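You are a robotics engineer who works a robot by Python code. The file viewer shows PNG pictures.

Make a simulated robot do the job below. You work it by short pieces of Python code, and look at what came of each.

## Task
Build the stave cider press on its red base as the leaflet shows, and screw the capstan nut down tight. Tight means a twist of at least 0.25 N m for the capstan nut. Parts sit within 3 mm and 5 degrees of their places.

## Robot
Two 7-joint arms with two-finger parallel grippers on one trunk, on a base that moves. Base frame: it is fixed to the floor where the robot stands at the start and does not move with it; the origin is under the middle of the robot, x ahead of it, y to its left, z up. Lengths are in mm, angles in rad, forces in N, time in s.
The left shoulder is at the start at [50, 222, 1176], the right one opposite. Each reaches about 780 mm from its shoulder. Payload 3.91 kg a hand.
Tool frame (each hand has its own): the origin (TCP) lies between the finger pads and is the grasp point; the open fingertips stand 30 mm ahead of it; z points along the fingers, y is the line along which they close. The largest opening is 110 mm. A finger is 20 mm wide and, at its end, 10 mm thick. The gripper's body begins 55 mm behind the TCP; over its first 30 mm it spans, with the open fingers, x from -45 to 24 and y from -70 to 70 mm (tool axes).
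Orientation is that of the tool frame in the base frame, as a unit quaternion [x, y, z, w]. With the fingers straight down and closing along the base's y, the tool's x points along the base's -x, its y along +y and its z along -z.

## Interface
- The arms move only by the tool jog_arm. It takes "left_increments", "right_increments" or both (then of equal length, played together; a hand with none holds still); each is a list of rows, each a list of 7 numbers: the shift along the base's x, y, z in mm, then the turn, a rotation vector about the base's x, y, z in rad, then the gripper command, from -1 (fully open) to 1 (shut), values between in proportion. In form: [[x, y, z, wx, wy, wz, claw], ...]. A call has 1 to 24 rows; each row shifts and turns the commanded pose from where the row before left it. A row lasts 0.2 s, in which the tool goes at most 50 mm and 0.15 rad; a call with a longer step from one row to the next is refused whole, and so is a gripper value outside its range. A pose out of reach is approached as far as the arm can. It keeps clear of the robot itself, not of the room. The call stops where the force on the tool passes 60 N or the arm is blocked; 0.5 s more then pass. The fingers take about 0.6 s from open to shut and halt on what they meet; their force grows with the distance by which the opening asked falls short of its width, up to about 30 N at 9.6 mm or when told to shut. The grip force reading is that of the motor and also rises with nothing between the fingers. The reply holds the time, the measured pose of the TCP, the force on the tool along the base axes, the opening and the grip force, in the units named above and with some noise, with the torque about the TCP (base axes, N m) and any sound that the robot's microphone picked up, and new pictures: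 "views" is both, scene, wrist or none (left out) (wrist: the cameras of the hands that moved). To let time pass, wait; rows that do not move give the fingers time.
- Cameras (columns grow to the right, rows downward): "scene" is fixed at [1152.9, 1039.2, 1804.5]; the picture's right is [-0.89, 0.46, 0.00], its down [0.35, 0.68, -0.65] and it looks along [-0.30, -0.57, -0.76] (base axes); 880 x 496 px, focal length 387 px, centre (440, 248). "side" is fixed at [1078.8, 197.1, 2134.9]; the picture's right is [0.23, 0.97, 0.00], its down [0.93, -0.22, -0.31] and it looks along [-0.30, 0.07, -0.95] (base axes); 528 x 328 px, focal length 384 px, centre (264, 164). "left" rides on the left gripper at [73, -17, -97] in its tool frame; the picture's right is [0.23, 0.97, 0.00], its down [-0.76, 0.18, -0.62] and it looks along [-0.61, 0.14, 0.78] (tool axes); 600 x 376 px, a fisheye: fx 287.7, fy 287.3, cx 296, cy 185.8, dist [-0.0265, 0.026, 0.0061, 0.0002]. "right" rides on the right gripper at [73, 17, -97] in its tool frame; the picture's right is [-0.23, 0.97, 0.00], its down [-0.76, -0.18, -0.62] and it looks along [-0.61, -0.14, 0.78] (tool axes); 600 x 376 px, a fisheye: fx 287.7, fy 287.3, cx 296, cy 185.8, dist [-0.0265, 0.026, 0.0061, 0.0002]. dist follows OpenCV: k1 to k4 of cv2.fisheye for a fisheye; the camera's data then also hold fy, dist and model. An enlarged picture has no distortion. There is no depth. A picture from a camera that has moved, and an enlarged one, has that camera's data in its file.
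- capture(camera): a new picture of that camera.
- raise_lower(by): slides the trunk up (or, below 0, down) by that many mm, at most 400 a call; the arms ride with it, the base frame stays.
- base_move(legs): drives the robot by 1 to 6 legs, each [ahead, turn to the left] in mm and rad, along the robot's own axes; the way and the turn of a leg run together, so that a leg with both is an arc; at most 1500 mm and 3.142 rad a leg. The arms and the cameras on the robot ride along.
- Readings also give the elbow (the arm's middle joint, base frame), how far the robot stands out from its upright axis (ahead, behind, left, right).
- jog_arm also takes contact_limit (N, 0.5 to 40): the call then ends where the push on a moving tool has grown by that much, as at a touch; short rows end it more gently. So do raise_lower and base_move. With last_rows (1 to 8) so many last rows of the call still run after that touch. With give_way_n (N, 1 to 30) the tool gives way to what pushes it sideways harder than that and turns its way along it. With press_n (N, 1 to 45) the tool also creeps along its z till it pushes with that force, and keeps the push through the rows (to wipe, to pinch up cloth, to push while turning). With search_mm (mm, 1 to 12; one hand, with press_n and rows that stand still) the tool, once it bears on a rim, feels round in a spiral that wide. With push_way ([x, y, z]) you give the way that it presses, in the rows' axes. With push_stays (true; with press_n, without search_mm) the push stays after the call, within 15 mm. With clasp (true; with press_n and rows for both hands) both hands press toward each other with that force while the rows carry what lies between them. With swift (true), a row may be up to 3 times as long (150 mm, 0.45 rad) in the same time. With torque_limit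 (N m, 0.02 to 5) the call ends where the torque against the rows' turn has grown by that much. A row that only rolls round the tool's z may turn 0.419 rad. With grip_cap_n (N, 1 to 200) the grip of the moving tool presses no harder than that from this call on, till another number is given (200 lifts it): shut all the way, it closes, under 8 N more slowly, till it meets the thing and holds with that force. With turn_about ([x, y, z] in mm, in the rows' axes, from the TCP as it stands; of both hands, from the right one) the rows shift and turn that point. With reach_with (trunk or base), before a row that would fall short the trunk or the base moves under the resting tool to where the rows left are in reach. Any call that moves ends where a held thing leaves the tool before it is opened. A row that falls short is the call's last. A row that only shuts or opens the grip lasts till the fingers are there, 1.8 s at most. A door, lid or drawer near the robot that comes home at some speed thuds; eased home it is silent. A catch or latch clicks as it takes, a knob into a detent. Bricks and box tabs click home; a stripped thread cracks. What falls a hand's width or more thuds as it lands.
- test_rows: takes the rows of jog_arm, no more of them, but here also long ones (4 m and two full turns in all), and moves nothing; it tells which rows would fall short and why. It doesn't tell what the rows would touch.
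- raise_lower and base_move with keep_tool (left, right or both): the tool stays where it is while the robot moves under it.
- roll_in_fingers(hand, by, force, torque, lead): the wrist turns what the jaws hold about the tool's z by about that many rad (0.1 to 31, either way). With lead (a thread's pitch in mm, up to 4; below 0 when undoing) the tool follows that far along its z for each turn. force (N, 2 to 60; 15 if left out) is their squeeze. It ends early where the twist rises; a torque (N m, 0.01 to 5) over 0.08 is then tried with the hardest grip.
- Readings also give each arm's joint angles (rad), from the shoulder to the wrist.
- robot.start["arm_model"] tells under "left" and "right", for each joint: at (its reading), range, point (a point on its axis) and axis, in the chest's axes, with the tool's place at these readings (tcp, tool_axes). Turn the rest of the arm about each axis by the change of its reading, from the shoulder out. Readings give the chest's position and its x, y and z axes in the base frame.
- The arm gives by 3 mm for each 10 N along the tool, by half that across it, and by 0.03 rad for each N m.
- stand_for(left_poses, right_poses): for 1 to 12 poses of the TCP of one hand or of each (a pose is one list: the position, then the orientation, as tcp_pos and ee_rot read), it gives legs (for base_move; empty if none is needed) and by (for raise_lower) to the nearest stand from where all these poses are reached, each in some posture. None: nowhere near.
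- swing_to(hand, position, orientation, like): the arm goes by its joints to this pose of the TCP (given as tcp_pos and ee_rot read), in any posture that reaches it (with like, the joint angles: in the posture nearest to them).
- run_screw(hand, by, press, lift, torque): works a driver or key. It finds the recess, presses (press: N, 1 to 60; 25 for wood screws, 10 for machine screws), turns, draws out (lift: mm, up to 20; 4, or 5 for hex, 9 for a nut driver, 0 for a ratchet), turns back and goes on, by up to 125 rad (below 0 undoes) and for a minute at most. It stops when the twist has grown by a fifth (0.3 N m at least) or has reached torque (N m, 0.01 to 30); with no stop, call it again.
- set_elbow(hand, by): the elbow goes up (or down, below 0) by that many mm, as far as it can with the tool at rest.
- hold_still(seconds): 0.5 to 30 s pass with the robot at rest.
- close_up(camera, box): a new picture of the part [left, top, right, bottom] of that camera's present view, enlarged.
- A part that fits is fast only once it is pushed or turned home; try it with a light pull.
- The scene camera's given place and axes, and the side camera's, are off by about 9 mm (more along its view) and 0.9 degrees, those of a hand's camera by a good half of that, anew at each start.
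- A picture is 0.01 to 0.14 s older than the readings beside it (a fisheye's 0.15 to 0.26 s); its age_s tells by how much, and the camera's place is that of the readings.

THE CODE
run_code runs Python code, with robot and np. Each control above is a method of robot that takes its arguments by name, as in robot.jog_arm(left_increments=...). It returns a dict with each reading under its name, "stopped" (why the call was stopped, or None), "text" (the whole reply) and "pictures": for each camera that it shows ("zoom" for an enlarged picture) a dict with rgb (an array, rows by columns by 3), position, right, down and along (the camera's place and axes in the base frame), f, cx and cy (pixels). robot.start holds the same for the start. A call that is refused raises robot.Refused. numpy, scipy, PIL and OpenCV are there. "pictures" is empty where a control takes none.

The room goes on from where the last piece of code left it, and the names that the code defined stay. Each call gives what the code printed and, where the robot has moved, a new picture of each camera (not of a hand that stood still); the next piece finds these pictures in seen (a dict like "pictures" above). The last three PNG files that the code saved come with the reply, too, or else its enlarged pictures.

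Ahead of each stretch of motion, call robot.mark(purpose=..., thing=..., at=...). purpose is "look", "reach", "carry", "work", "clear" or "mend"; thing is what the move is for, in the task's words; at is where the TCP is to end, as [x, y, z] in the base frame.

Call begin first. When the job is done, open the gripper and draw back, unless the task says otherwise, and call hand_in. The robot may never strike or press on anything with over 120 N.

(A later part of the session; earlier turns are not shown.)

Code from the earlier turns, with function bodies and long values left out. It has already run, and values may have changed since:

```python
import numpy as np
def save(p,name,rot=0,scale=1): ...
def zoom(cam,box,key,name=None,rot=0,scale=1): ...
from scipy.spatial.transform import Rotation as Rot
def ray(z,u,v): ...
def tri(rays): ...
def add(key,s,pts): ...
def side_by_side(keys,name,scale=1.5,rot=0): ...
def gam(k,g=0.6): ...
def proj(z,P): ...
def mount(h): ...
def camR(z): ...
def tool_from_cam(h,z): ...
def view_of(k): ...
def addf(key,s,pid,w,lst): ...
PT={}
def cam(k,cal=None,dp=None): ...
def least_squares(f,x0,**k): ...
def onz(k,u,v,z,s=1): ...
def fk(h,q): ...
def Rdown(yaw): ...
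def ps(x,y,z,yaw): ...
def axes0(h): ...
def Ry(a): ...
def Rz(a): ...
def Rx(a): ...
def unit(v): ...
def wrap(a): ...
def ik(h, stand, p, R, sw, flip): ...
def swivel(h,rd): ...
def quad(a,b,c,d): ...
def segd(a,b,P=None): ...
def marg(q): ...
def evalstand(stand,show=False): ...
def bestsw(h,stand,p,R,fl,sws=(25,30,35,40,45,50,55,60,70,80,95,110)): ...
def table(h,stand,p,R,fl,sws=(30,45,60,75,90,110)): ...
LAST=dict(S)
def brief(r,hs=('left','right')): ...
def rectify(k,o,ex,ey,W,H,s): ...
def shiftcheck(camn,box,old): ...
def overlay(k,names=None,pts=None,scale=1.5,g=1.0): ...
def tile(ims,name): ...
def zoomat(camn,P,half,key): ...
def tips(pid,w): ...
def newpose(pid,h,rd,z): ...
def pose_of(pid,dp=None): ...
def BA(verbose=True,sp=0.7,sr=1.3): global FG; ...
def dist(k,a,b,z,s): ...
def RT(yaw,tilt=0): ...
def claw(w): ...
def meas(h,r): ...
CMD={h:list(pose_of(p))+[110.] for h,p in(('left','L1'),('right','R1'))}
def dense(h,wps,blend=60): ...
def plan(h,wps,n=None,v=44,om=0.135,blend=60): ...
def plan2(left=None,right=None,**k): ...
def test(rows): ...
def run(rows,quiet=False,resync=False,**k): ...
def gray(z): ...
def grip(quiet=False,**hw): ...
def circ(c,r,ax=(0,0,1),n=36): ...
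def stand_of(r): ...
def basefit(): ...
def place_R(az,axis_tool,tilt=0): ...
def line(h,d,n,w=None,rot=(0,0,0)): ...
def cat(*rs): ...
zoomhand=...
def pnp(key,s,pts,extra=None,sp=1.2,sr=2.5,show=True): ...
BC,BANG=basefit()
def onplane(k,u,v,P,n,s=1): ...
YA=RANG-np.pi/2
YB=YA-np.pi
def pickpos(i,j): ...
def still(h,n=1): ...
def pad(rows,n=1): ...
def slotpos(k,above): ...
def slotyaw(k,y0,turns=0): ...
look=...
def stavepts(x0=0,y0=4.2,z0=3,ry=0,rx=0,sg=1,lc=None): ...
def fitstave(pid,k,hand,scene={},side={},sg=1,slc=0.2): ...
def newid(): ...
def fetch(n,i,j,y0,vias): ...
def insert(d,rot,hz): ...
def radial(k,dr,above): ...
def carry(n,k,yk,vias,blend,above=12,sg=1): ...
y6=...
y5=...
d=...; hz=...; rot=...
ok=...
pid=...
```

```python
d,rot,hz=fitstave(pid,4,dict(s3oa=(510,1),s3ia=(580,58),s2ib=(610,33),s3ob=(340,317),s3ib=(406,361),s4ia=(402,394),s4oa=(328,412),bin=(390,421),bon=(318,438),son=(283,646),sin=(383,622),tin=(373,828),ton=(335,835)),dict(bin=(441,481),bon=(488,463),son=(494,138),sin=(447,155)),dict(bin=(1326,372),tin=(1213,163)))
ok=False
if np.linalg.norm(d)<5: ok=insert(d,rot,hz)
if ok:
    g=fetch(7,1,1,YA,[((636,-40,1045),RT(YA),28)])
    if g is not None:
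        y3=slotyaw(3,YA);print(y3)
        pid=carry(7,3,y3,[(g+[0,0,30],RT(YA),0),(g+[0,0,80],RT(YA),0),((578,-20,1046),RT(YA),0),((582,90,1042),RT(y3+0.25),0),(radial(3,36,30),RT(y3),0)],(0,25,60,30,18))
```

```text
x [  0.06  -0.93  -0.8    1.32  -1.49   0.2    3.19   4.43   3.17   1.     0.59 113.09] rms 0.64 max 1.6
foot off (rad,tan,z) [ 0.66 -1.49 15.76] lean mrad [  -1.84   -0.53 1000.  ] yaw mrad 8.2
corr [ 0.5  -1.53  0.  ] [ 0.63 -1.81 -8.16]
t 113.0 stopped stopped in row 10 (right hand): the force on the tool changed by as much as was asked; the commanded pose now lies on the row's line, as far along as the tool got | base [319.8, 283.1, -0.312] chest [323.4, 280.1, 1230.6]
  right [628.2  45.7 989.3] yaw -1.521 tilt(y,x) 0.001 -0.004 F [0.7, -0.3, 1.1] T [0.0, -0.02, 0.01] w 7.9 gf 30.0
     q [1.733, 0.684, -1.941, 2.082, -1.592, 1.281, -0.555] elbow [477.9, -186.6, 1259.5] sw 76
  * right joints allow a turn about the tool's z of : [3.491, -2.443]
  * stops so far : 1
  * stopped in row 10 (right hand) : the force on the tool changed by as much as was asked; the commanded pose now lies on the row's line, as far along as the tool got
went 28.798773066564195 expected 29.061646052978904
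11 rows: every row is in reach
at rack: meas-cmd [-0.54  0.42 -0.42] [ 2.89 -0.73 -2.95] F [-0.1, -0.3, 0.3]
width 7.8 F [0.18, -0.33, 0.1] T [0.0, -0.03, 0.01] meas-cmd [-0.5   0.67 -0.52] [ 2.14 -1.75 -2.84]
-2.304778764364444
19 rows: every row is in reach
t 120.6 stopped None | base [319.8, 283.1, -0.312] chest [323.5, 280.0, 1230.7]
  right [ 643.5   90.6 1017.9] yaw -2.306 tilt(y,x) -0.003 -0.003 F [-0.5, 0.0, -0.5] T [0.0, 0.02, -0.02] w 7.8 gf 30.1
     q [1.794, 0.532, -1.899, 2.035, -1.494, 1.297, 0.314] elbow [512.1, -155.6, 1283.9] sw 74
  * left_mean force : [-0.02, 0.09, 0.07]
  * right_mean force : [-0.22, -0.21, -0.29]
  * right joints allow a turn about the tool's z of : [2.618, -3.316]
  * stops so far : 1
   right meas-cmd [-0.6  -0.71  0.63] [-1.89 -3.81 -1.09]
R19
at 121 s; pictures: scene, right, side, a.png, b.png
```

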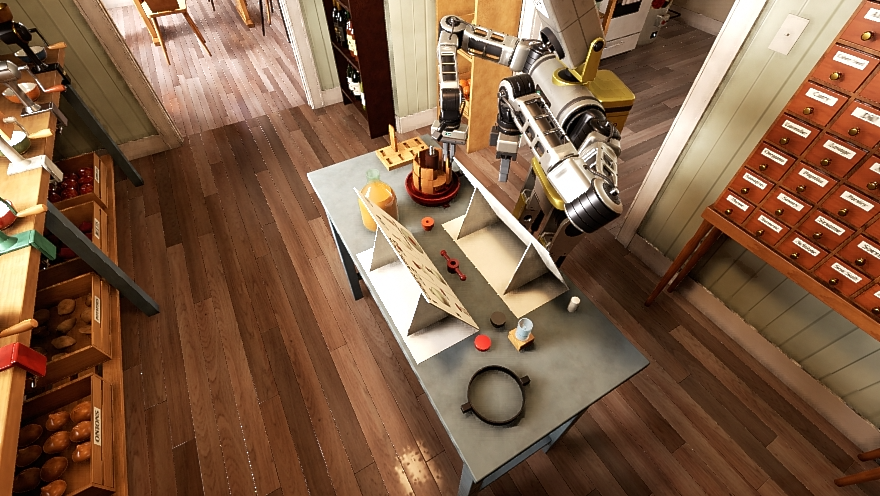

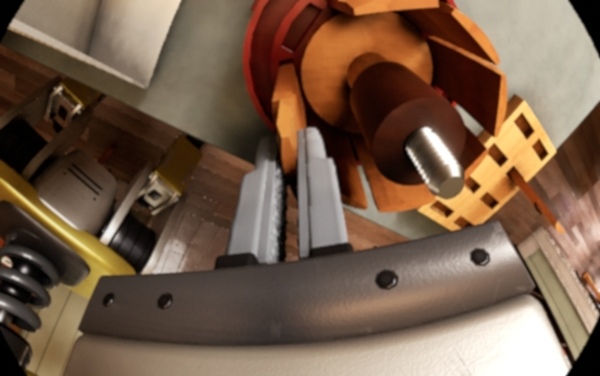

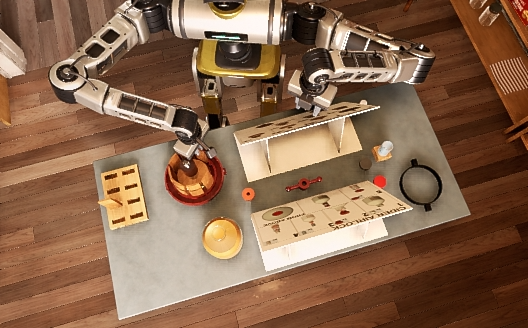

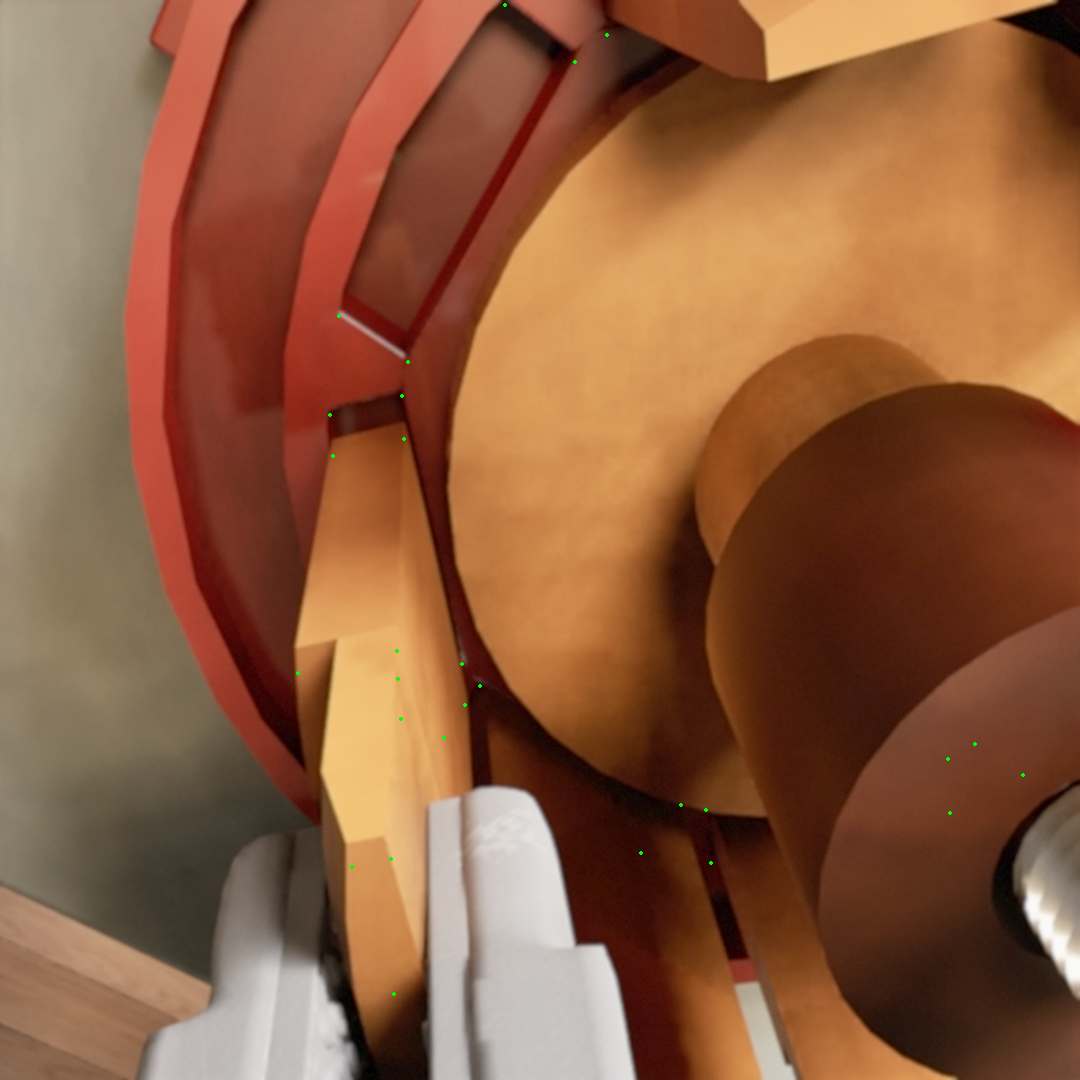

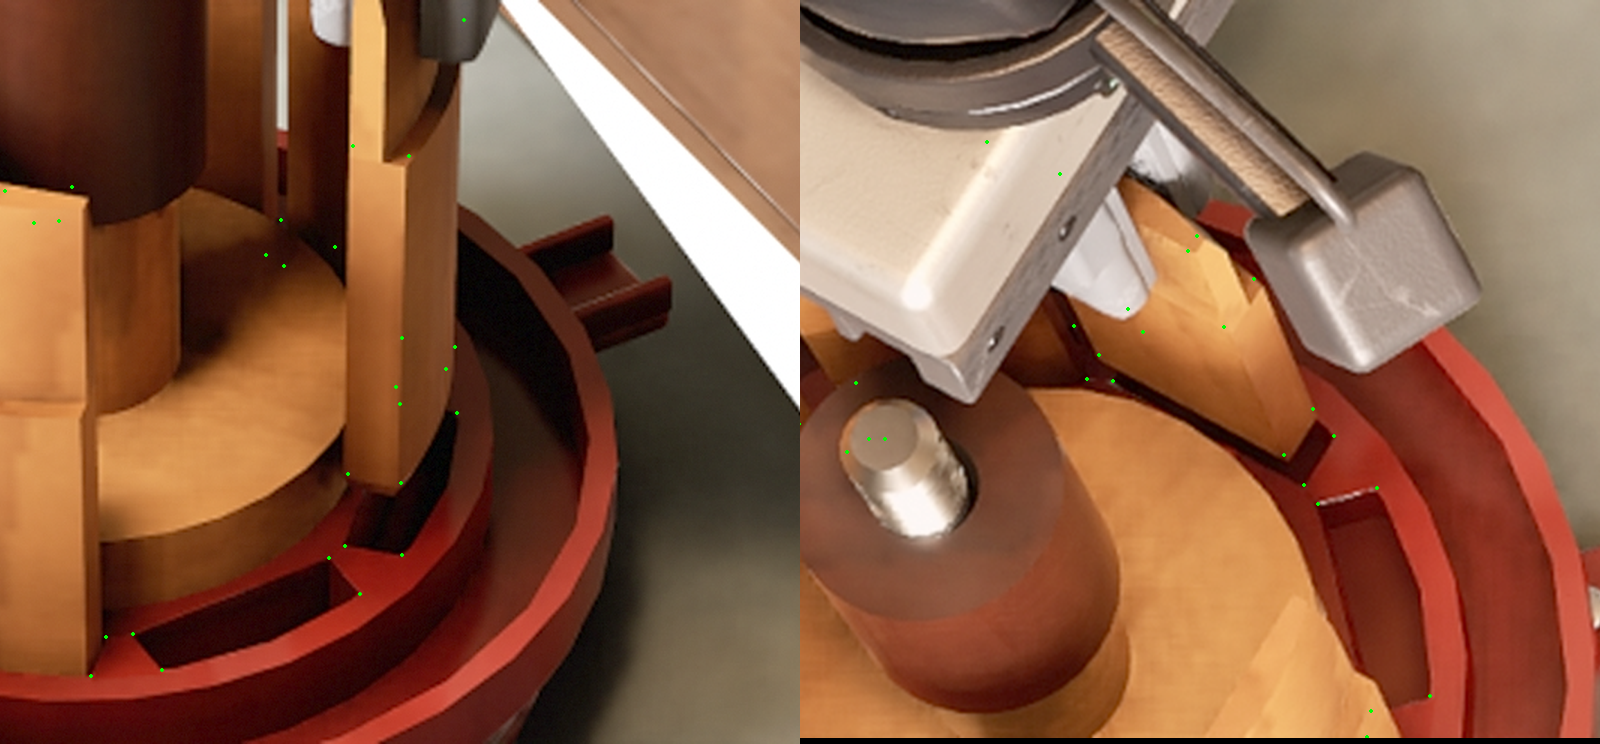

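```python
d,rot,hz=fitstave(pid,3,dict(s2ia=(574,53),s2ob=(338,313),s2ib=(406,357),s3ia=(402,391),s3oa=(327,410),bin=(404,421),bon=(331,439),son=(296,647),sin=(396,624),tin=(384,836),ton=(346,843)),dict(bin=(347,478),bon=(398,488),son=(405,162),sin=(351,153)),dict(bin=(1286,461),bon=(1316,416)))
ok=False
if np.linalg.norm(d)<5: ok=insert(d,rot,hz)
if ok:
    g=fetch(8,2,1,YA,[((642,30,1062),RT(y3+0.2),26),((690,-120,1050),RT(YA-0.15),30)])
    if g is not None:
        y2=slotyaw(2,YA);hv=slotpos(2,12)+[-1.8,0.4,0]
        w=[(g+[0,0,30],RT(YA),0),(g+[0,0,85],RT(YA),0),((736,-80,1137),RT(YA-0.5),0),((740,95,1140),RT(y2+0.25),0),(hv*[1,1,0]+[0,0,1140],RT(y2),0),(hv,RT(y2),0)];bl=(0,25,50,40,12)
        X=dense('right',w,bl)[1];rr=np.linalg.norm(X[:,:2]-BC[:2],axis=1);print('min r',rr.min(),'min z over ring',X[(rr<95)&(X[:,1]<100),2].min()-119)
        rows=pad({'right':plan('right',w,blend=bl,v=36,om=0.148)},3)
        if test(rows):
            robot.mark(purpose='carry',thing='stave 8 into its slot in the base',at=slotpos(2,-15).round().tolist())
            r=run(rows);pid=newid();print(pid);look(pid,2)
```

```text
x [ -0.73  -0.63  -0.39  -0.25  -0.59  -1.4    2.36   4.35   2.81  -0.23  -2.56 113.05] rms 1.04 max 2.5
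foot off (rad,tan,z) [-0.7  -0.61 15.38] lean mrad [  7.26   1.11 999.97] yaw mrad -2.5
corr [-0.22 -0.46  0.  ] [4.04 6.13 2.49]
t 123.3 stopped stopped in row 10 (right hand): the force on the tool changed by as much as was asked; the commanded pose now lies on the row's line, as far along as the tool got | base [319.8, 283.1, -0.312] chest [323.4, 280.0, 1230.7]
  right [642.5  91.1 987.7] yaw -2.306 tilt(y,x) 0.006 0.004 F [0.4, -0.2, 0.1] T [-0.03, 0.03, 0.0] w 7.8 gf 29.7
     q [1.735, 0.518, -1.932, 2.016, -1.557, 1.257, 0.323] elbow [515.3, -153.6, 1269.8] sw 74
  * right joints allow a turn about the tool's z of : [2.618, -3.316]
  * stops so far : 1
  * stopped in row 10 (right hand) : the force on the tool changed by as much as was asked; the commanded pose now lies on the row's line, as far along as the tool got
went 28.872986607756957 expected 28.681602451012555
13 rows: every row is in reach
at rack: meas-cmd [1.09 0.82 0.07] [-1.6   0.46  0.21] F [0.3, 0.3, 0.3]
width 8.0 F [0.3, -0.14, 0.08] T [0.0, 0.02, 0.02] meas-cmd [1.1  0.91 0.12] [-1.63  0.35  0.25]
min r 50.73154131440857 min z over ring 1018.8549728202811
23 rows: every row is in reach
t 132.1 stopped None | base [319.8, 283.1, -0.312] chest [322.8, 280.4, 1230.9]
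  right [ 683.8  111.  1015.5] yaw -3.086 tilt(y,x) -0.004 0.004 F [0.2, 0.5, -0.3] T [-0.03, 0.03, 0.01] w 8.0 gf 29.8
     q [1.869, 0.374, -1.998, 1.845, -1.374, 1.196, 1.005] elbow [537.7, -117.6, 1308.0] sw 66
  * left_mean force : [0.16, -0.21, 0.46]
  * right_mean force : [0.04, 0.02, -0.54]
  * right joints allow a turn about the tool's z of : [2.269, -4.014]
  * stops so far : 1
   right meas-cmd [ 0.37 -0.64 -2.29] [ 4.71 -3.56  5.6 ]
R20
at 132 s; pictures: scene, right, side, a.png, b.png
```

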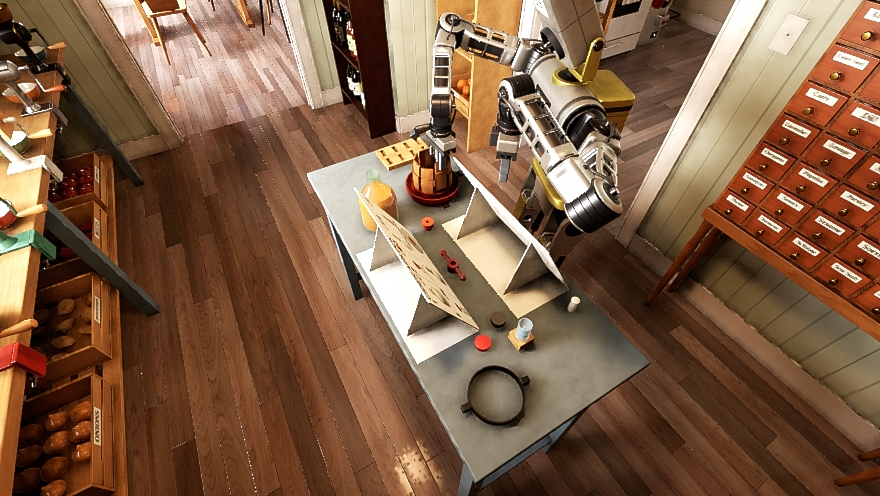

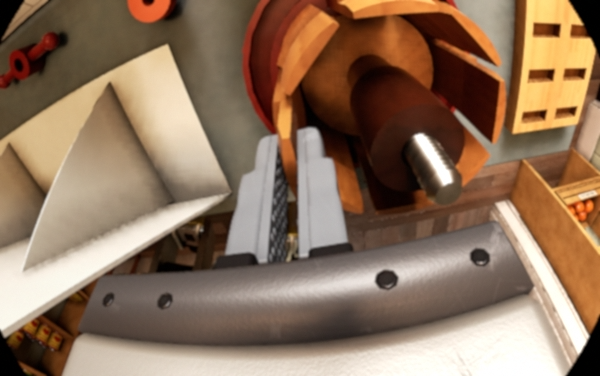

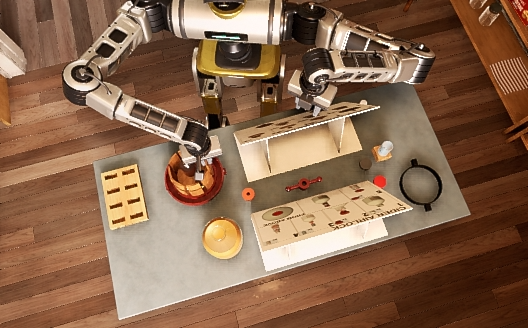

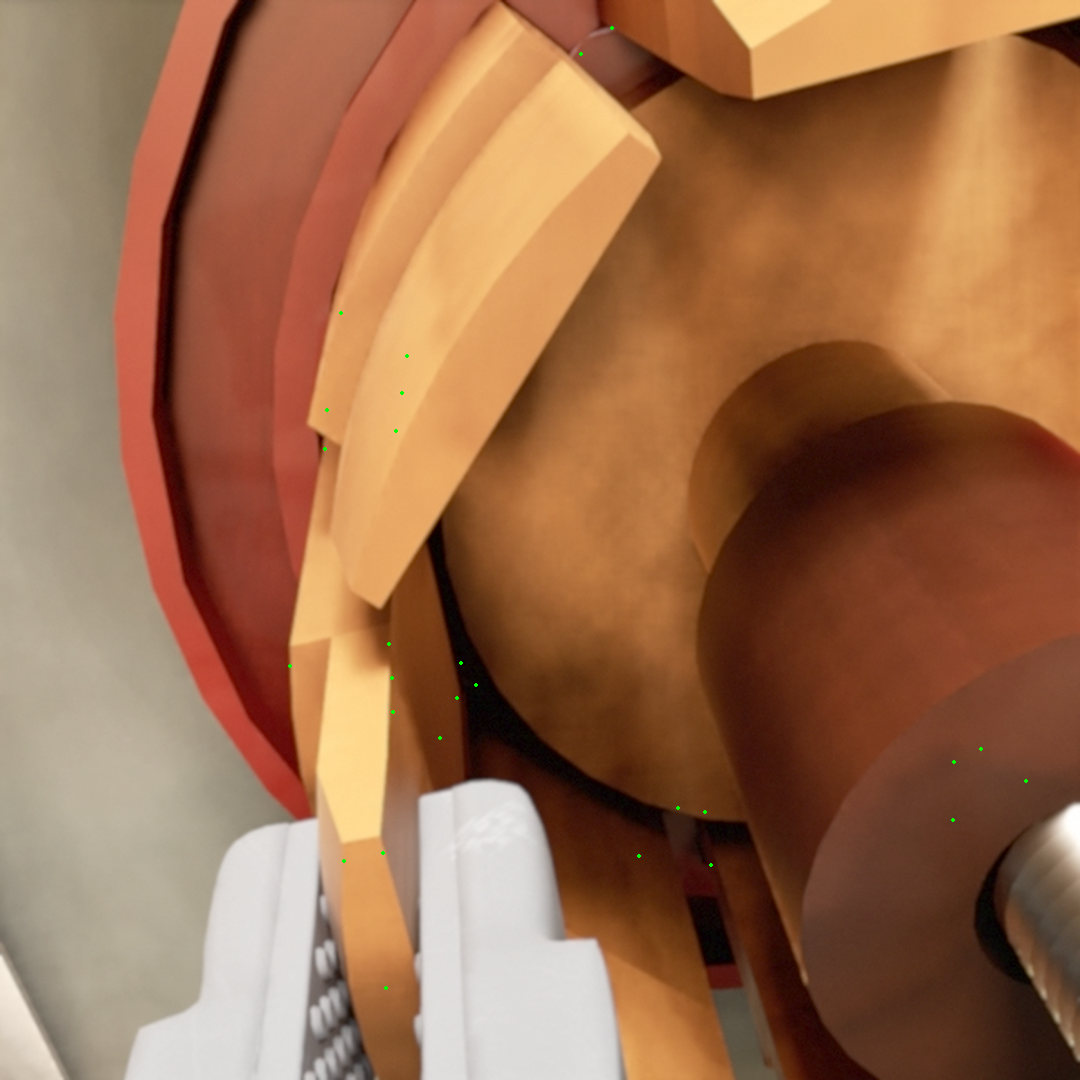

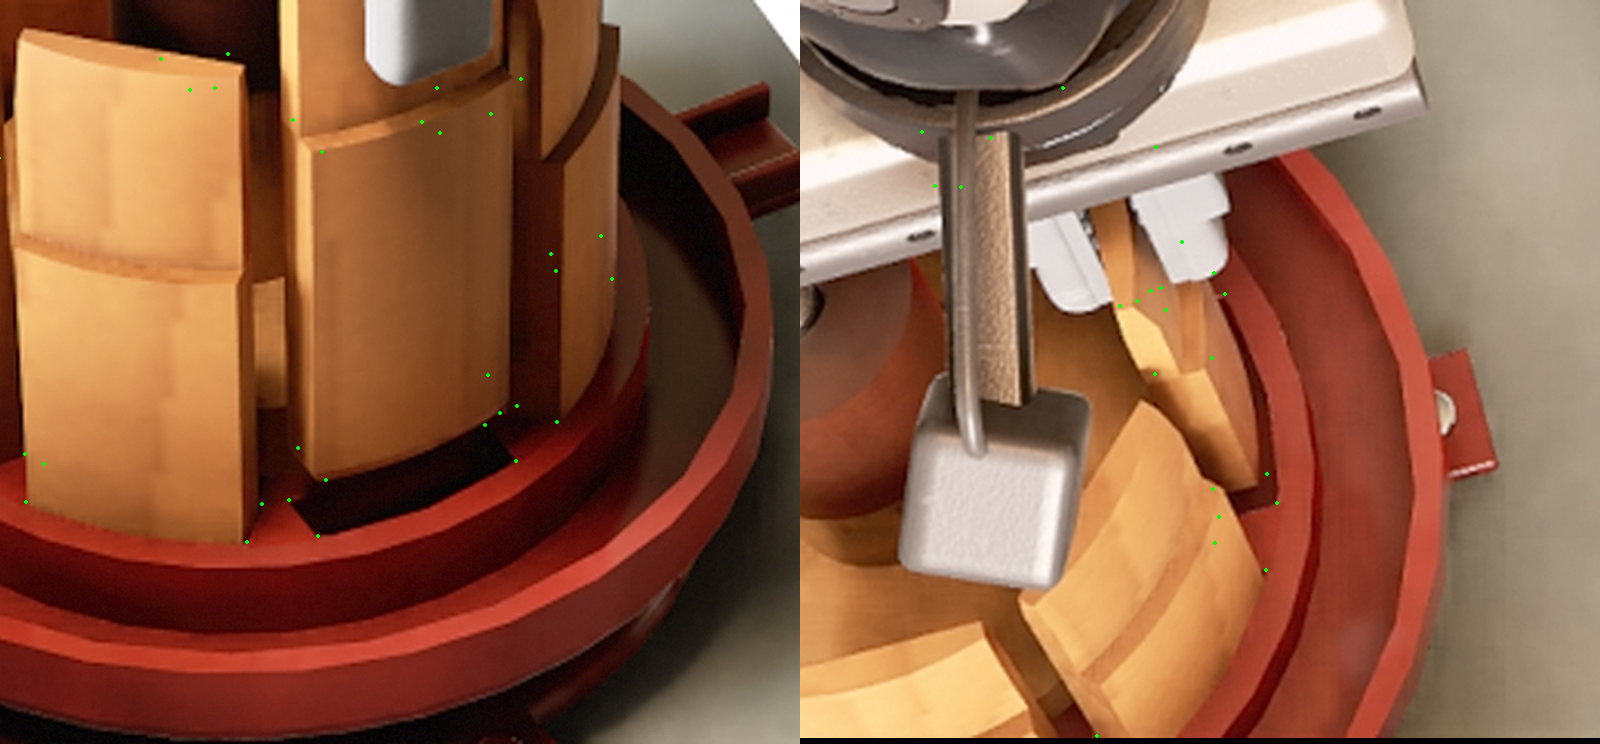

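```python
d,rot,hz=fitstave(pid,2,dict(s0ib=(604,28),s1ia=(574,54),son=(290,645),tin=(381,836),ton=(341,843),bon=(322,437)),dict(bon=(316,474),bof=(508,400),son=(310,150),sof=(512,77),bin=(288,442)),dict(bon=(1258,484),son=(1205,370),tin=(1113,314)))
ok=False
if np.linalg.norm(d)<5: ok=insert(d,rot,hz)
st=stand_of(LAST)
LN=(PT['lugN1']+PT['lugN2'])/2;LF=(PT['lugF1']+PT['lugF2'])/2;HC=(LN+LF)/2;HA=np.arctan2(*(LF-LN)[1::-1]);print(LN,LF,HC,HA,np.linalg.norm(LF-LN))
print('outer d',dist('L1_hoop',(268,610),(785,640),859.5,1.5),'inner d',dist('L1_hoop',(281,610),(772,640),859.5,1.5),'lug len',dist('L1_hoop',(756,423),(695,474),859.5,1.5),'lug w',dist('L1_hoop',(756,423),(794,457),859.5,1.5))
gl=np.r_[HC[:2]-82.5*np.array([np.cos(HA),np.sin(HA)]),873.5]
for z in(873.5,1000,1170):
    print('lug',z);table('left',st,np.r_[gl[:2],z],RT(HA+np.pi),1,(10,30,45,60,75,90,110,130,150))
print('place');table('left',st,(684,133,978),RT(BANG+np.pi/2),1,(45,60,75,90,110))
print('nut');table('left',st,(792,407,873),RT(1.64),1,(45,60,75,90))
```

```text
x [ -0.22  -1.08   0.34  -0.24   0.48   0.92   1.69   4.42   2.89   0.54  -1.67 112.89] rms 1.06 max 3.2
foot off (rad,tan,z) [-0.93 -0.41 13.28] lean mrad [ -2.65   3.85 999.99] yaw mrad 6.5
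corr [-0.04  1.25  0.  ] [-2.85  3.7  -6.51]
t 134.8 stopped stopped in row 10 (right hand): the force on the tool changed by as much as was asked; the commanded pose now lies on the row's line, as far along as the tool got | base [319.8, 283.1, -0.312] chest [322.7, 280.5, 1230.8]
  right [683.7 113.1 989.1] yaw -3.094 tilt(y,x) -0.000 -0.002 F [0.1, 0.1, 1.0] T [0.03, 0.0, 0.02] w 8.0 gf 30.2
     q [1.819, 0.349, -2.03, 1.829, -1.426, 1.161, 1.037] elbow [542.1, -110.4, 1293.8] sw 66
  * right joints allow a turn about the tool's z of : [2.269, -4.014]
  * stops so far : 1
  * stopped in row 10 (right hand) : the force on the tool changed by as much as was asked; the commanded pose now lies on the row's line, as far along as the tool got
went 26.010690034074514 expected 26.5795071668495
[792.24 802.32 858.75] [975.24 791.57 857.82] [883.74 796.95 858.29] -0.05870780185381391 183.31394918326455
outer d 137.5 inner d 130.6 lug len 21.8 lug w 14.0
lug 873.5
   sw 10 upper 179 fore 130 m -0.56 j2 [-1.08  2.06 -0.27  1.14 -0.27  0.67 -0.64] [ 641.  691. 1276.]
   sw 30 upper 184 fore 134 m -0.37 j2 [-1.01  1.87 -0.04  1.14 -0.75  0.77 -0.38] [ 606.  721. 1261.]
   sw 45 upper 185 fore 135 m -0.24 j2 [-1.07  1.74  0.24  1.14 -1.05  0.88 -0.26] [ 581.  738. 1239.]
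   sw 60 upper 184 fore 134 m -0.01 j2 [ 1.13  1.51 -1.74  1.14 -1.31  1.01 -0.2 ] [ 559.  749. 1212.]
   sw 75 upper 181 fore 132 m 0.08 j2 [-0.09  1.42 -0.3   1.14 -1.54  1.15 -0.17] [ 542.  752. 1180.]
   sw 90 upper 175 fore 128 m 0.21 j2 [-0.18  1.29  0.01  1.14 -1.76  1.3  -0.19] [ 530.  747. 1145.]
   sw 110 upper 155 fore 117 m 0.40 j2 [-0.12  1.1   0.25  1.14 -2.04  1.48 -0.25] [ 524.  731. 1100.]
   sw 130 upper 120 fore 95 m 0.38 j6 [-0.    0.93  0.44  1.14 -2.33  1.63 -0.36] [ 530.  703. 1060.]
   sw 150 upper 78 fore 62 m 0.22 j5 [ 0.14  0.77  0.63  1.14 -2.64  1.75 -0.51] [ 547.  669. 1030.]
lug 1000
   sw 10 upper 249 fore 198 m 0.10 j3 [ 2.57  0.9   2.47  1.31 -0.24  0.83 -0.64] [ 615.  673. 1369.]
   sw 30 upper 251 fore 197 m 0.00 j3 [ 2.79  1.07  2.56  1.31 -0.67  0.93 -0.39] [ 579.  711. 1350.]
   sw 45 upper 248 fore 194 m -0.44 j2 [-0.15  1.94 -0.55  1.31 -0.95  1.05 -0.26] [ 555.  735. 1324.]
   sw 60 upper 240 fore 189 m -0.31 j2 [ 0.14  1.81 -0.62  1.31 -1.2   1.19 -0.17] [ 535.  752. 1291.]
   sw 75 upper 229 fore 181 m -0.20 j2 [ 0.8   1.7  -1.06  1.31 -1.42  1.34 -0.13] [ 522.  762. 1252.]
   sw 90 upper 215 fore 169 m 0.06 j2 [-1.04  1.44  0.99  1.31 -1.62  1.51 -0.12] [ 516.  764. 1210.]
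   sw 110 upper 188 fore 149 m 0.22 j2 [-0.33  1.28  0.57  1.31 -1.9   1.72 -0.16] [ 519.  754. 1155.]
   sw 130 upper 149 fore 123 m 0.10 j6 [-0.02  1.1   0.57  1.31 -2.2   1.91 -0.26] [ 535.  730. 1106.]
   sw 150 upper 96 fore 89 m -0.05 j6 [ 0.21  0.93  0.65  1.31 -2.54  2.06 -0.43] [ 561.  696. 1070.]
lug 1170
   sw 10 upper 274 fore 307 m 0.15 j1 [ 2.82  0.67  2.32  1.21 -0.18  1.22 -0.68] [ 578.  637. 1440.]
   sw 30 upper 275 fore 304 m -0.83 j2 [-0.15  2.33 -0.65  1.21 -0.53  1.29 -0.48] [ 549.  677. 1423.]
   sw 45 upper 275 fore 298 m -0.71 j2 [-0.02  2.21 -0.53  1.21 -0.77  1.38 -0.36] [ 533.  704. 1400.]
   sw 60 upper 274 fore 289 m -0.58 j2 [ 0.1   2.08 -0.42  1.21 -1.    1.5  -0.26] [ 523.  727. 1369.]
   sw 75 upper 266 fore 275 m -0.44 j2 [ 0.23  1.94 -0.31  1.21 -1.21  1.64 -0.19] [ 520.  744. 1334.]
   sw 90 upper 249 fore 256 m -0.30 j2 [ 0.36  1.8  -0.22  1.21 -1.42  1.78 -0.16] [ 524.  755. 1297.]
   sw 110 upper 216 fore 222 m -0.11 j2 [ 0.76  1.61 -0.33  1.21 -1.7   1.98 -0.15] [ 539.  757. 1247.]
   sw 130 upper 175 fore 178 m -0.17 j6 [ 0.53  1.41  0.19  1.21 -2.02  2.18 -0.22] [ 565.  745. 1203.]
   sw 150 upper 126 fore 126 m -0.33 j6 [ 0.72  1.22  0.3   1.21 -2.41  2.34 -0.38] [ 599.  721. 1171.]
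place
   sw 45 upper 216 fore 107 m 0.31 j3 [ 1.99 -0.04 -2.25  1.65 -1.1   0.9   0.17] [ 693.  365. 1339.]
   sw 60 upper 184 fore 99 m 0.46 j2 [ 1.83  0.06 -2.07  1.65 -1.32  1.09  0.25] [ 715.  389. 1298.]
   sw 75 upper 145 fore 88 m 0.54 j2 [ 1.66  0.14 -1.87  1.65 -1.51  1.28  0.28] [ 728.  406. 1250.]
   sw 90 upper 100 fore 74 m 0.53 j6 [ 1.47  0.17 -1.66  1.65 -1.68  1.47  0.28] [ 729.  417. 1198.]
   sw 110 upper 36 fore 38 m 0.28 j6 [ 1.21  0.16 -1.38  1.65 -1.92  1.73  0.22] [ 713.  418. 1130.]
nut
   sw 45 upper 171 fore 88 m -0.05 j3 [ 1.86  0.69 -2.61  1.79 -1.48  0.7  -0.25] [ 714.  578. 1282.]
   sw 60 upper 139 fore 80 m 0.24 j3 [ 1.69  0.84 -2.32  1.79 -1.64  0.91 -0.25] [ 702.  615. 1242.]
   sw 75 upper 94 fore 63 m 0.55 j2 [ 1.42  0.95 -1.94  1.79 -1.79  1.11 -0.28] [ 685.  641. 1195.]
   sw 90 upper 44 fore 29 m 0.52 j2 [ 1.06  0.98 -1.48  1.79 -1.92  1.31 -0.35] [ 663.  652. 1144.]
at 135 s; pictures: scene, right, side
```

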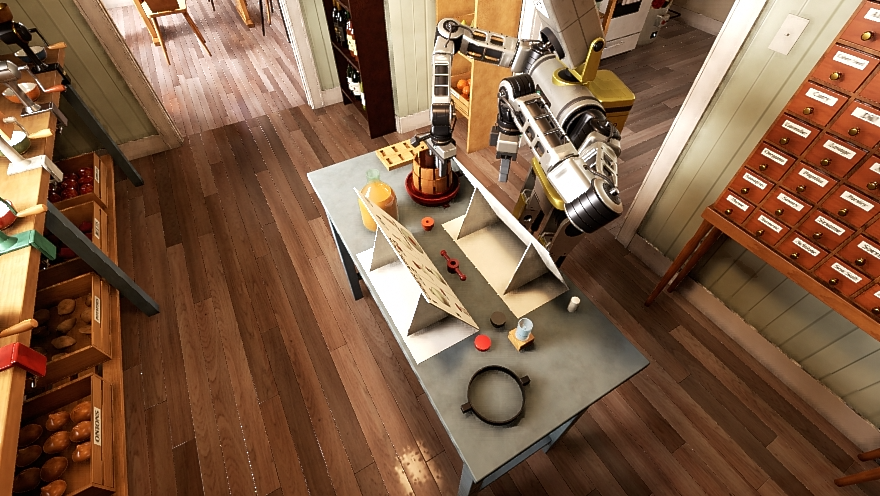

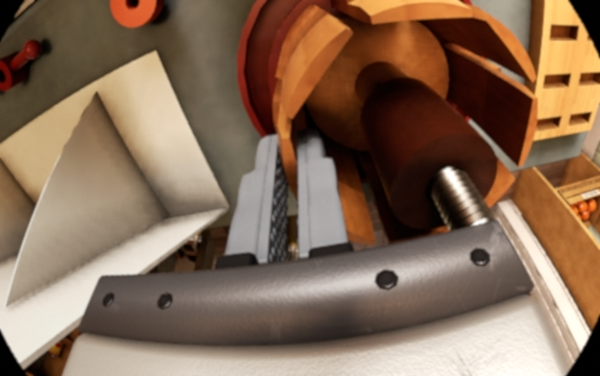

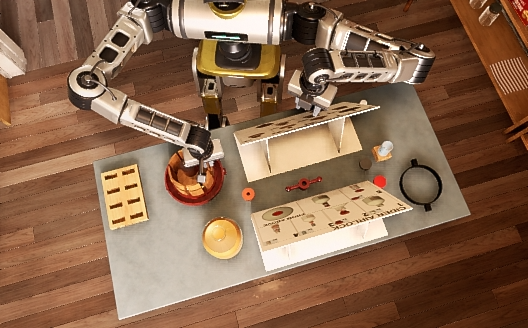

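```python
p0,R0,_=CMD['right']
robot.mark(purpose='clear',thing='stave 8',at=[700,-95,1095])
r=grip(right=24,quiet=True)
rows=pad({'right':plan('right',[(p0+[0,0,40],R0,24),(p0+[0,0,110],RT(y2-0.25),34),((700,-95,1100),RT(YB),76)],blend=(0,22),v=42,om=0.148)},3)
if test(rows):
    r=run(rows);pid=newid()
    zoomhand('right',pid,BC+[0,0,70],90,pid+'_a');zoomat('side',BC+[0,0,70],32,'sd_ring');zoomat('scene',BC+[0,0,60],34,'sc_ring')
    def ringpts():
        P=[]
        for k in range(8):
            B=Rz(BANG+k*np.pi/4)
            for s in(-1,1):P+=[BC+B@np.array([56,19.7*s,100]),BC+B@np.array([66,19.7*s,60])]
        return P
    tile([overlay(pid+'_a',['screwtop'],ringpts(),1.3,.8),overlay('sd_ring',['screwtop'],ringpts(),2.4,.8).crop((233,0,1033,787))],'a.png');overlay('sc_ring',['screwtop'],ringpts(),1.6,.8).save('b.png')
```

```text
17 rows: every row is in reach
t 138.8 stopped None | base [319.8, 283.1, -0.312] chest [322.8, 280.4, 1231.0]
  right [ 697.8  -95.1 1100.1] yaw 1.625 tilt(y,x) 0.002 0.007 F [-0.2, 0.7, 0.6] T [-0.03, 0.0, -0.03] w 75.9 gf 0.0
     q [2.124, 0.771, -2.157, 1.642, -1.183, 1.377, 1.922] elbow [427.9, -193.1, 1338.3] sw 67
  * left_mean force : [-0.19, 0.29, 0.02]
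  * right_mean force : [0.02, 0.28, -0.22]
  * right joints allow a turn about the tool's z of : [1.222, -4.887]
  * stops so far : 1
   right meas-cmd [-0.91 -0.01  0.74] [ 7.04  2.42 -0.14]
at 139 s; pictures: scene, right, side, a.png, b.png
```

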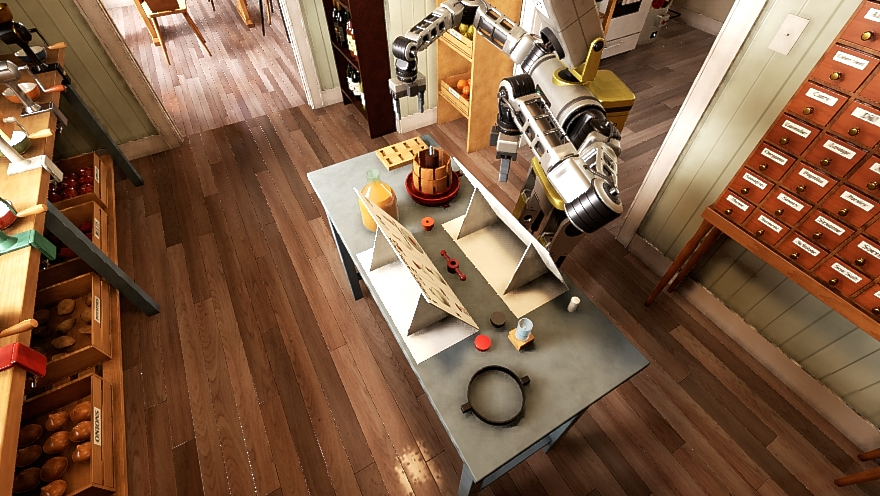

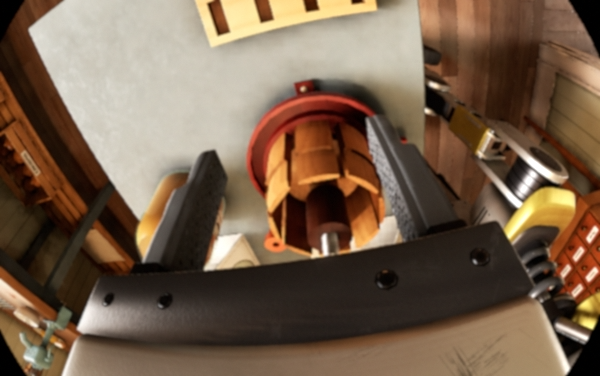

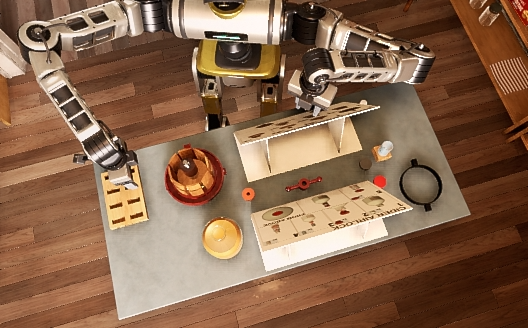

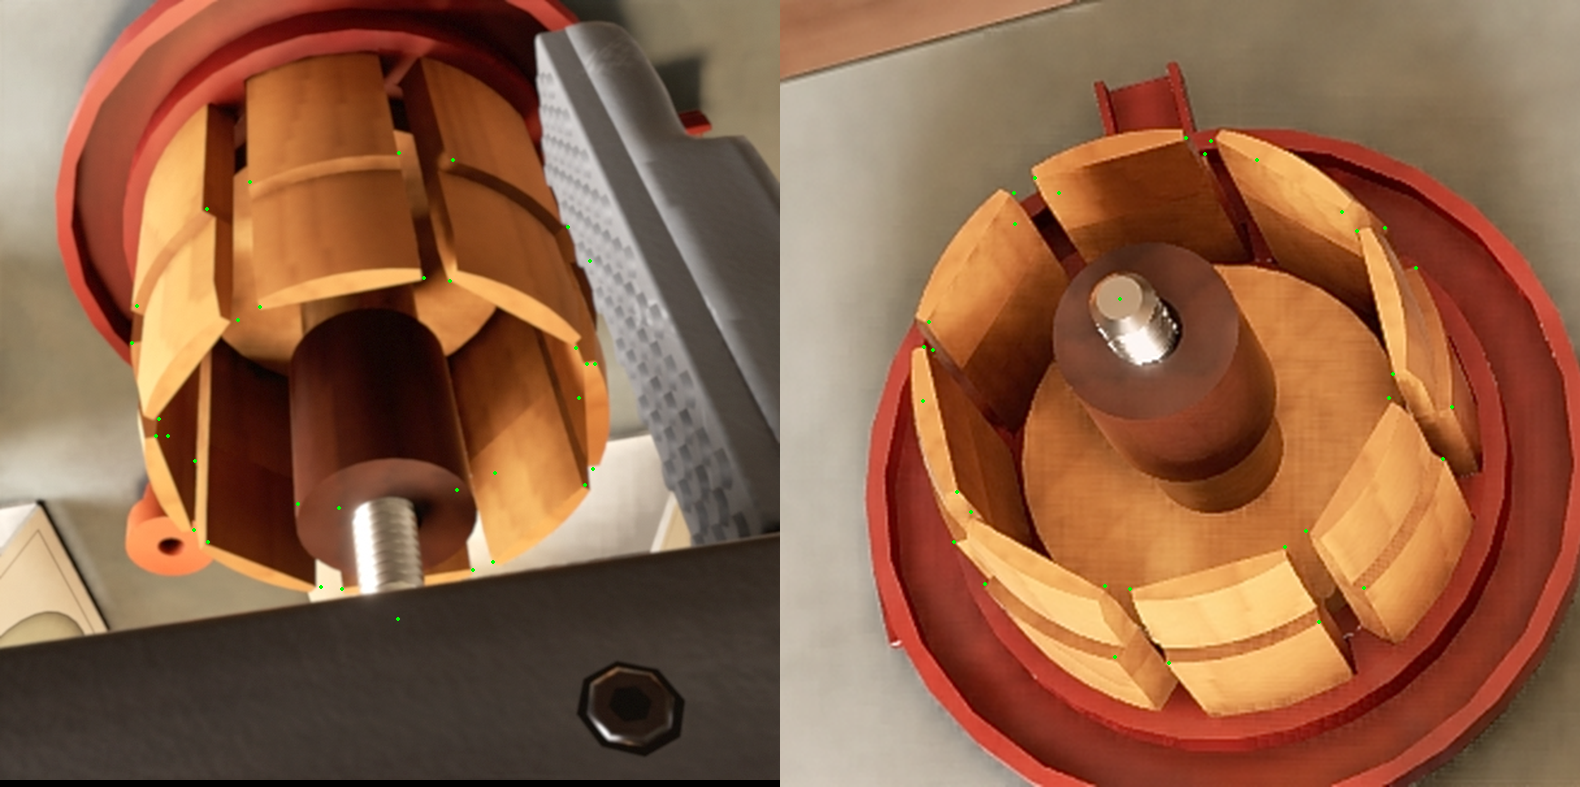

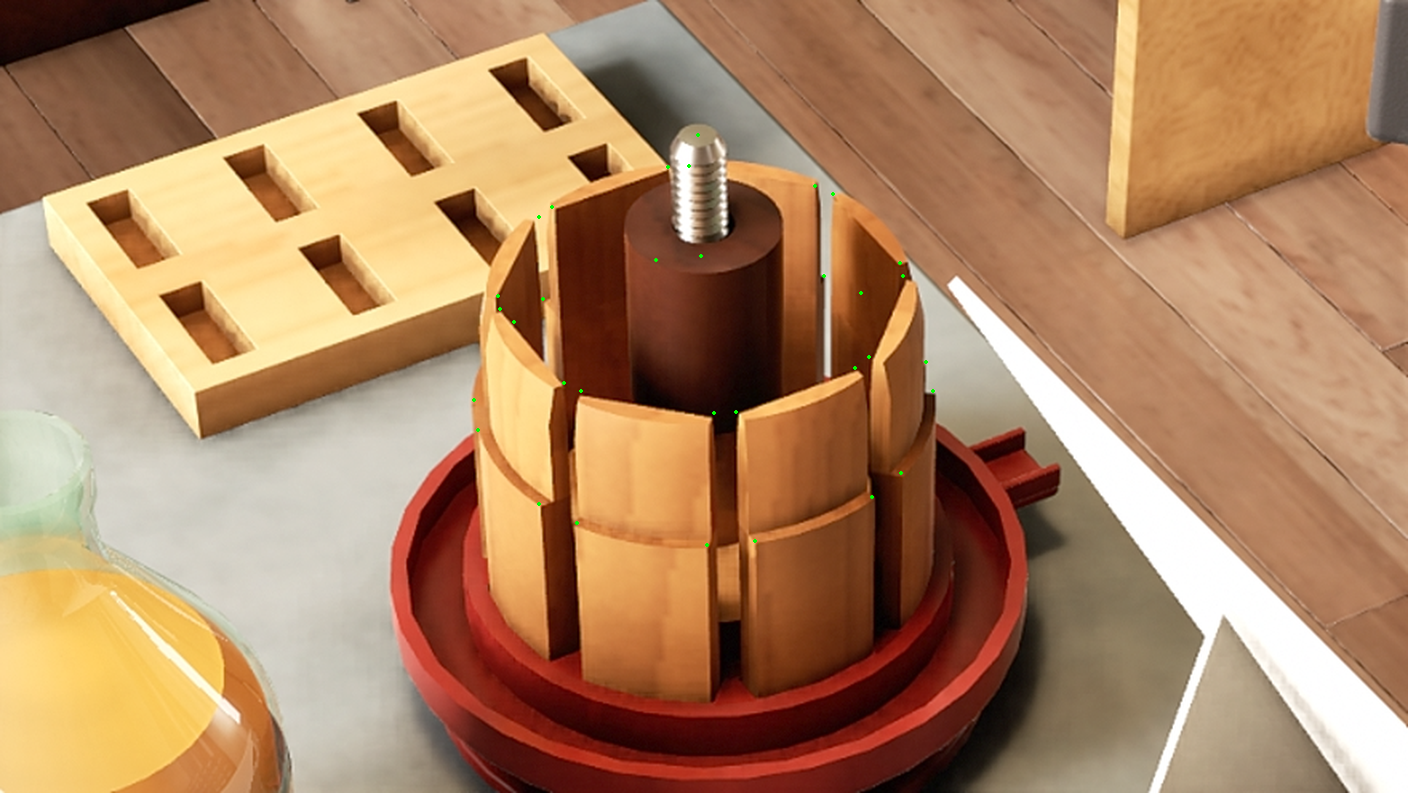

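```python
robot.mark(purpose='reach',thing='hoop, by its near lug',at=gl.round().tolist())
r=robot.base_move(legs=[[0,0.34]]);brief(r);st=stand_of(r)
Rh=RT(HA+np.pi);pre=np.r_[gl[:2],1170]
q=ik('left',st,pre,Rh,np.radians(68),1)[0];print(q)
try:
    r=robot.swing_to(hand='left',position=pre.tolist(),orientation=Rot.from_matrix(Rh).as_quat().tolist(),like=q.tolist());brief(r)
except robot.Refused as e:print('refused',e)
```

```text
t 140.6 stopped None | base [326.5, 282.7, 0.029] chest [322.7, 280.7, 1231.0]
  left [ 594.1  525.7 1199.5] yaw -0.356 tilt(y,x) 0.001 0.008 F [-0.1, -0.4, 0.2] T [0.0, 0.02, -0.01] w 39.8 gf 0.0
     q [1.88, 1.131, -1.237, 2.286, 2.096, -1.93, 0.885] elbow [492.2, 771.2, 1282.6] sw 100
  right [ 802.9   54.  1101.3] yaw 1.969 tilt(y,x) 0.004 0.005 F [0.8, 0.2, 0.1] T [0.0, -0.01, 0.02] w 75.9 gf 0.0
     q [2.124, 0.77, -2.155, 1.641, -1.183, 1.379, 1.922] elbow [581.0, -130.4, 1338.1] sw 67
  * stops so far : 1
[ 2.22  0.91 -2.35  0.91 -1.12  1.62 -0.23]
t 146.4 stopped None | base [326.5, 282.6, 0.029] chest [323.2, 280.9, 1229.4]
  left [ 801.3  803.  1168.7] yaw 3.086 tilt(y,x) -0.004 -0.004 F [0.4, -0.3, -1.2] T [0.0, 0.01, 0.02] w 39.8 gf 0.0
     q [2.22, 0.909, -2.349, 0.911, -1.122, 1.623, -0.23] elbow [521.7, 736.5, 1335.0] sw 68
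  right [ 803.    54.  1101.3] yaw 1.969 tilt(y,x) 0.004 0.005 F [-0.6, 0.2, -0.6] T [-0.01, -0.02, 0.0] w 75.9 gf 0.1
     q [2.126, 0.77, -2.155, 1.641, -1.182, 1.381, 1.92] elbow [581.0, -130.4, 1338.1] sw 67
  * stops so far : 1
at 146 s; pictures: scene, right, left, side
```

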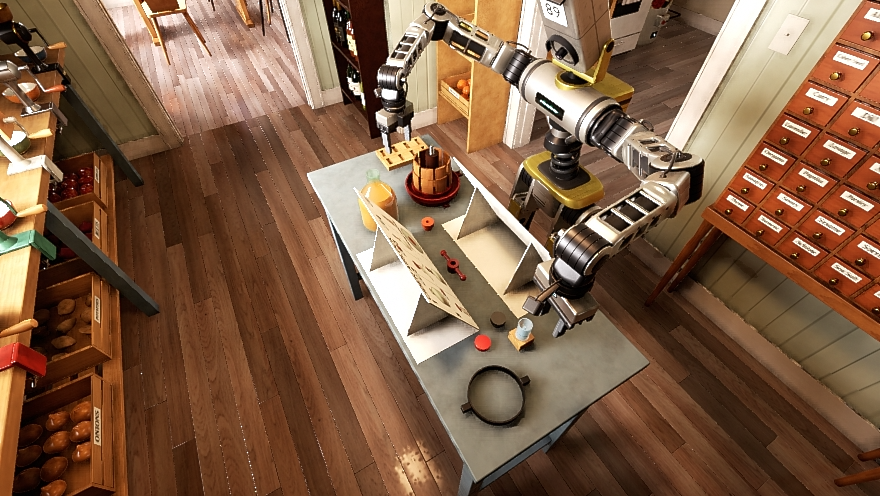

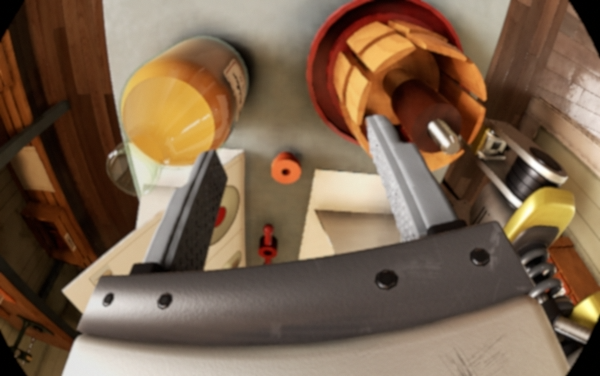

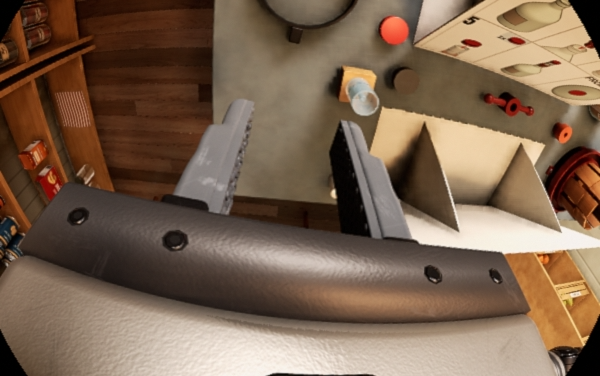

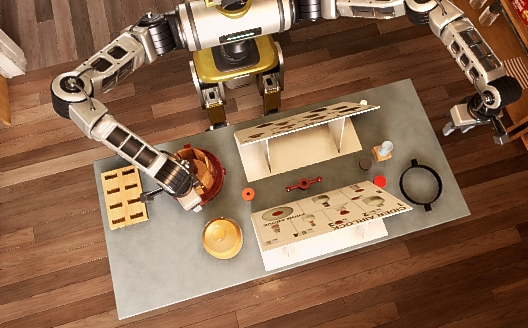

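```python
CUR=4
for h in('left','right'):CMD[h][0],CMD[h][1]=meas(h,r)
CMD['left'][0]=(CMD['left'][0]+pre)/2;CMD['left'][1]=Rot.from_matrix([CMD['left'][1],Rh]).mean().as_matrix()
gl=np.r_[HC[:2]-81.5*np.array([np.cos(HA),np.sin(HA)]),873]
rows=pad({'left':plan('left',[(gl+[0,0,34],Rh,36)],v=42)},3)
if test(rows):
    r=run(rows);zoomhand('left','L30',gl-[0,0,15],105,'L30_a');zoomat('scene',gl+[40,0,0],45,'sc_L30')
    hp=circ(HC,68.9)+circ(HC,65.4)
    overlay('L30_a',None,hp,1.5,.6).save('a.png');overlay('sc_L30',None,hp+tips('L30',36),1.5,.7).save('b.png')
```

```text
12 rows: every row is in reach
t 148.8 stopped None | base [326.5, 282.6, 0.029] chest [323.1, 281.3, 1231.1]
  left [799.8 802.4 907.4] yaw 3.086 tilt(y,x) -0.002 -0.004 F [1.2, -0.1, -0.1] T [-0.03, 0.01, -0.05] w 36.9 gf 0.1
     q [1.557, 0.951, -2.138, 0.916, -1.196, 1.115, -0.211] elbow [545.7, 743.1, 1216.2] sw 60
  * left_mean force : [0.29, 0.37, -0.46]
  * right_mean force : [-0.32, 0.32, -0.23]
  * left joints allow a turn about the tool's z of : [2.793, -3.316]
  * stops so far : 1
   left meas-cmd [-2.64 -0.11  0.78] [-3.58 -2.12  2.49]
at 149 s; pictures: scene, left, side, a.png, b.png
```

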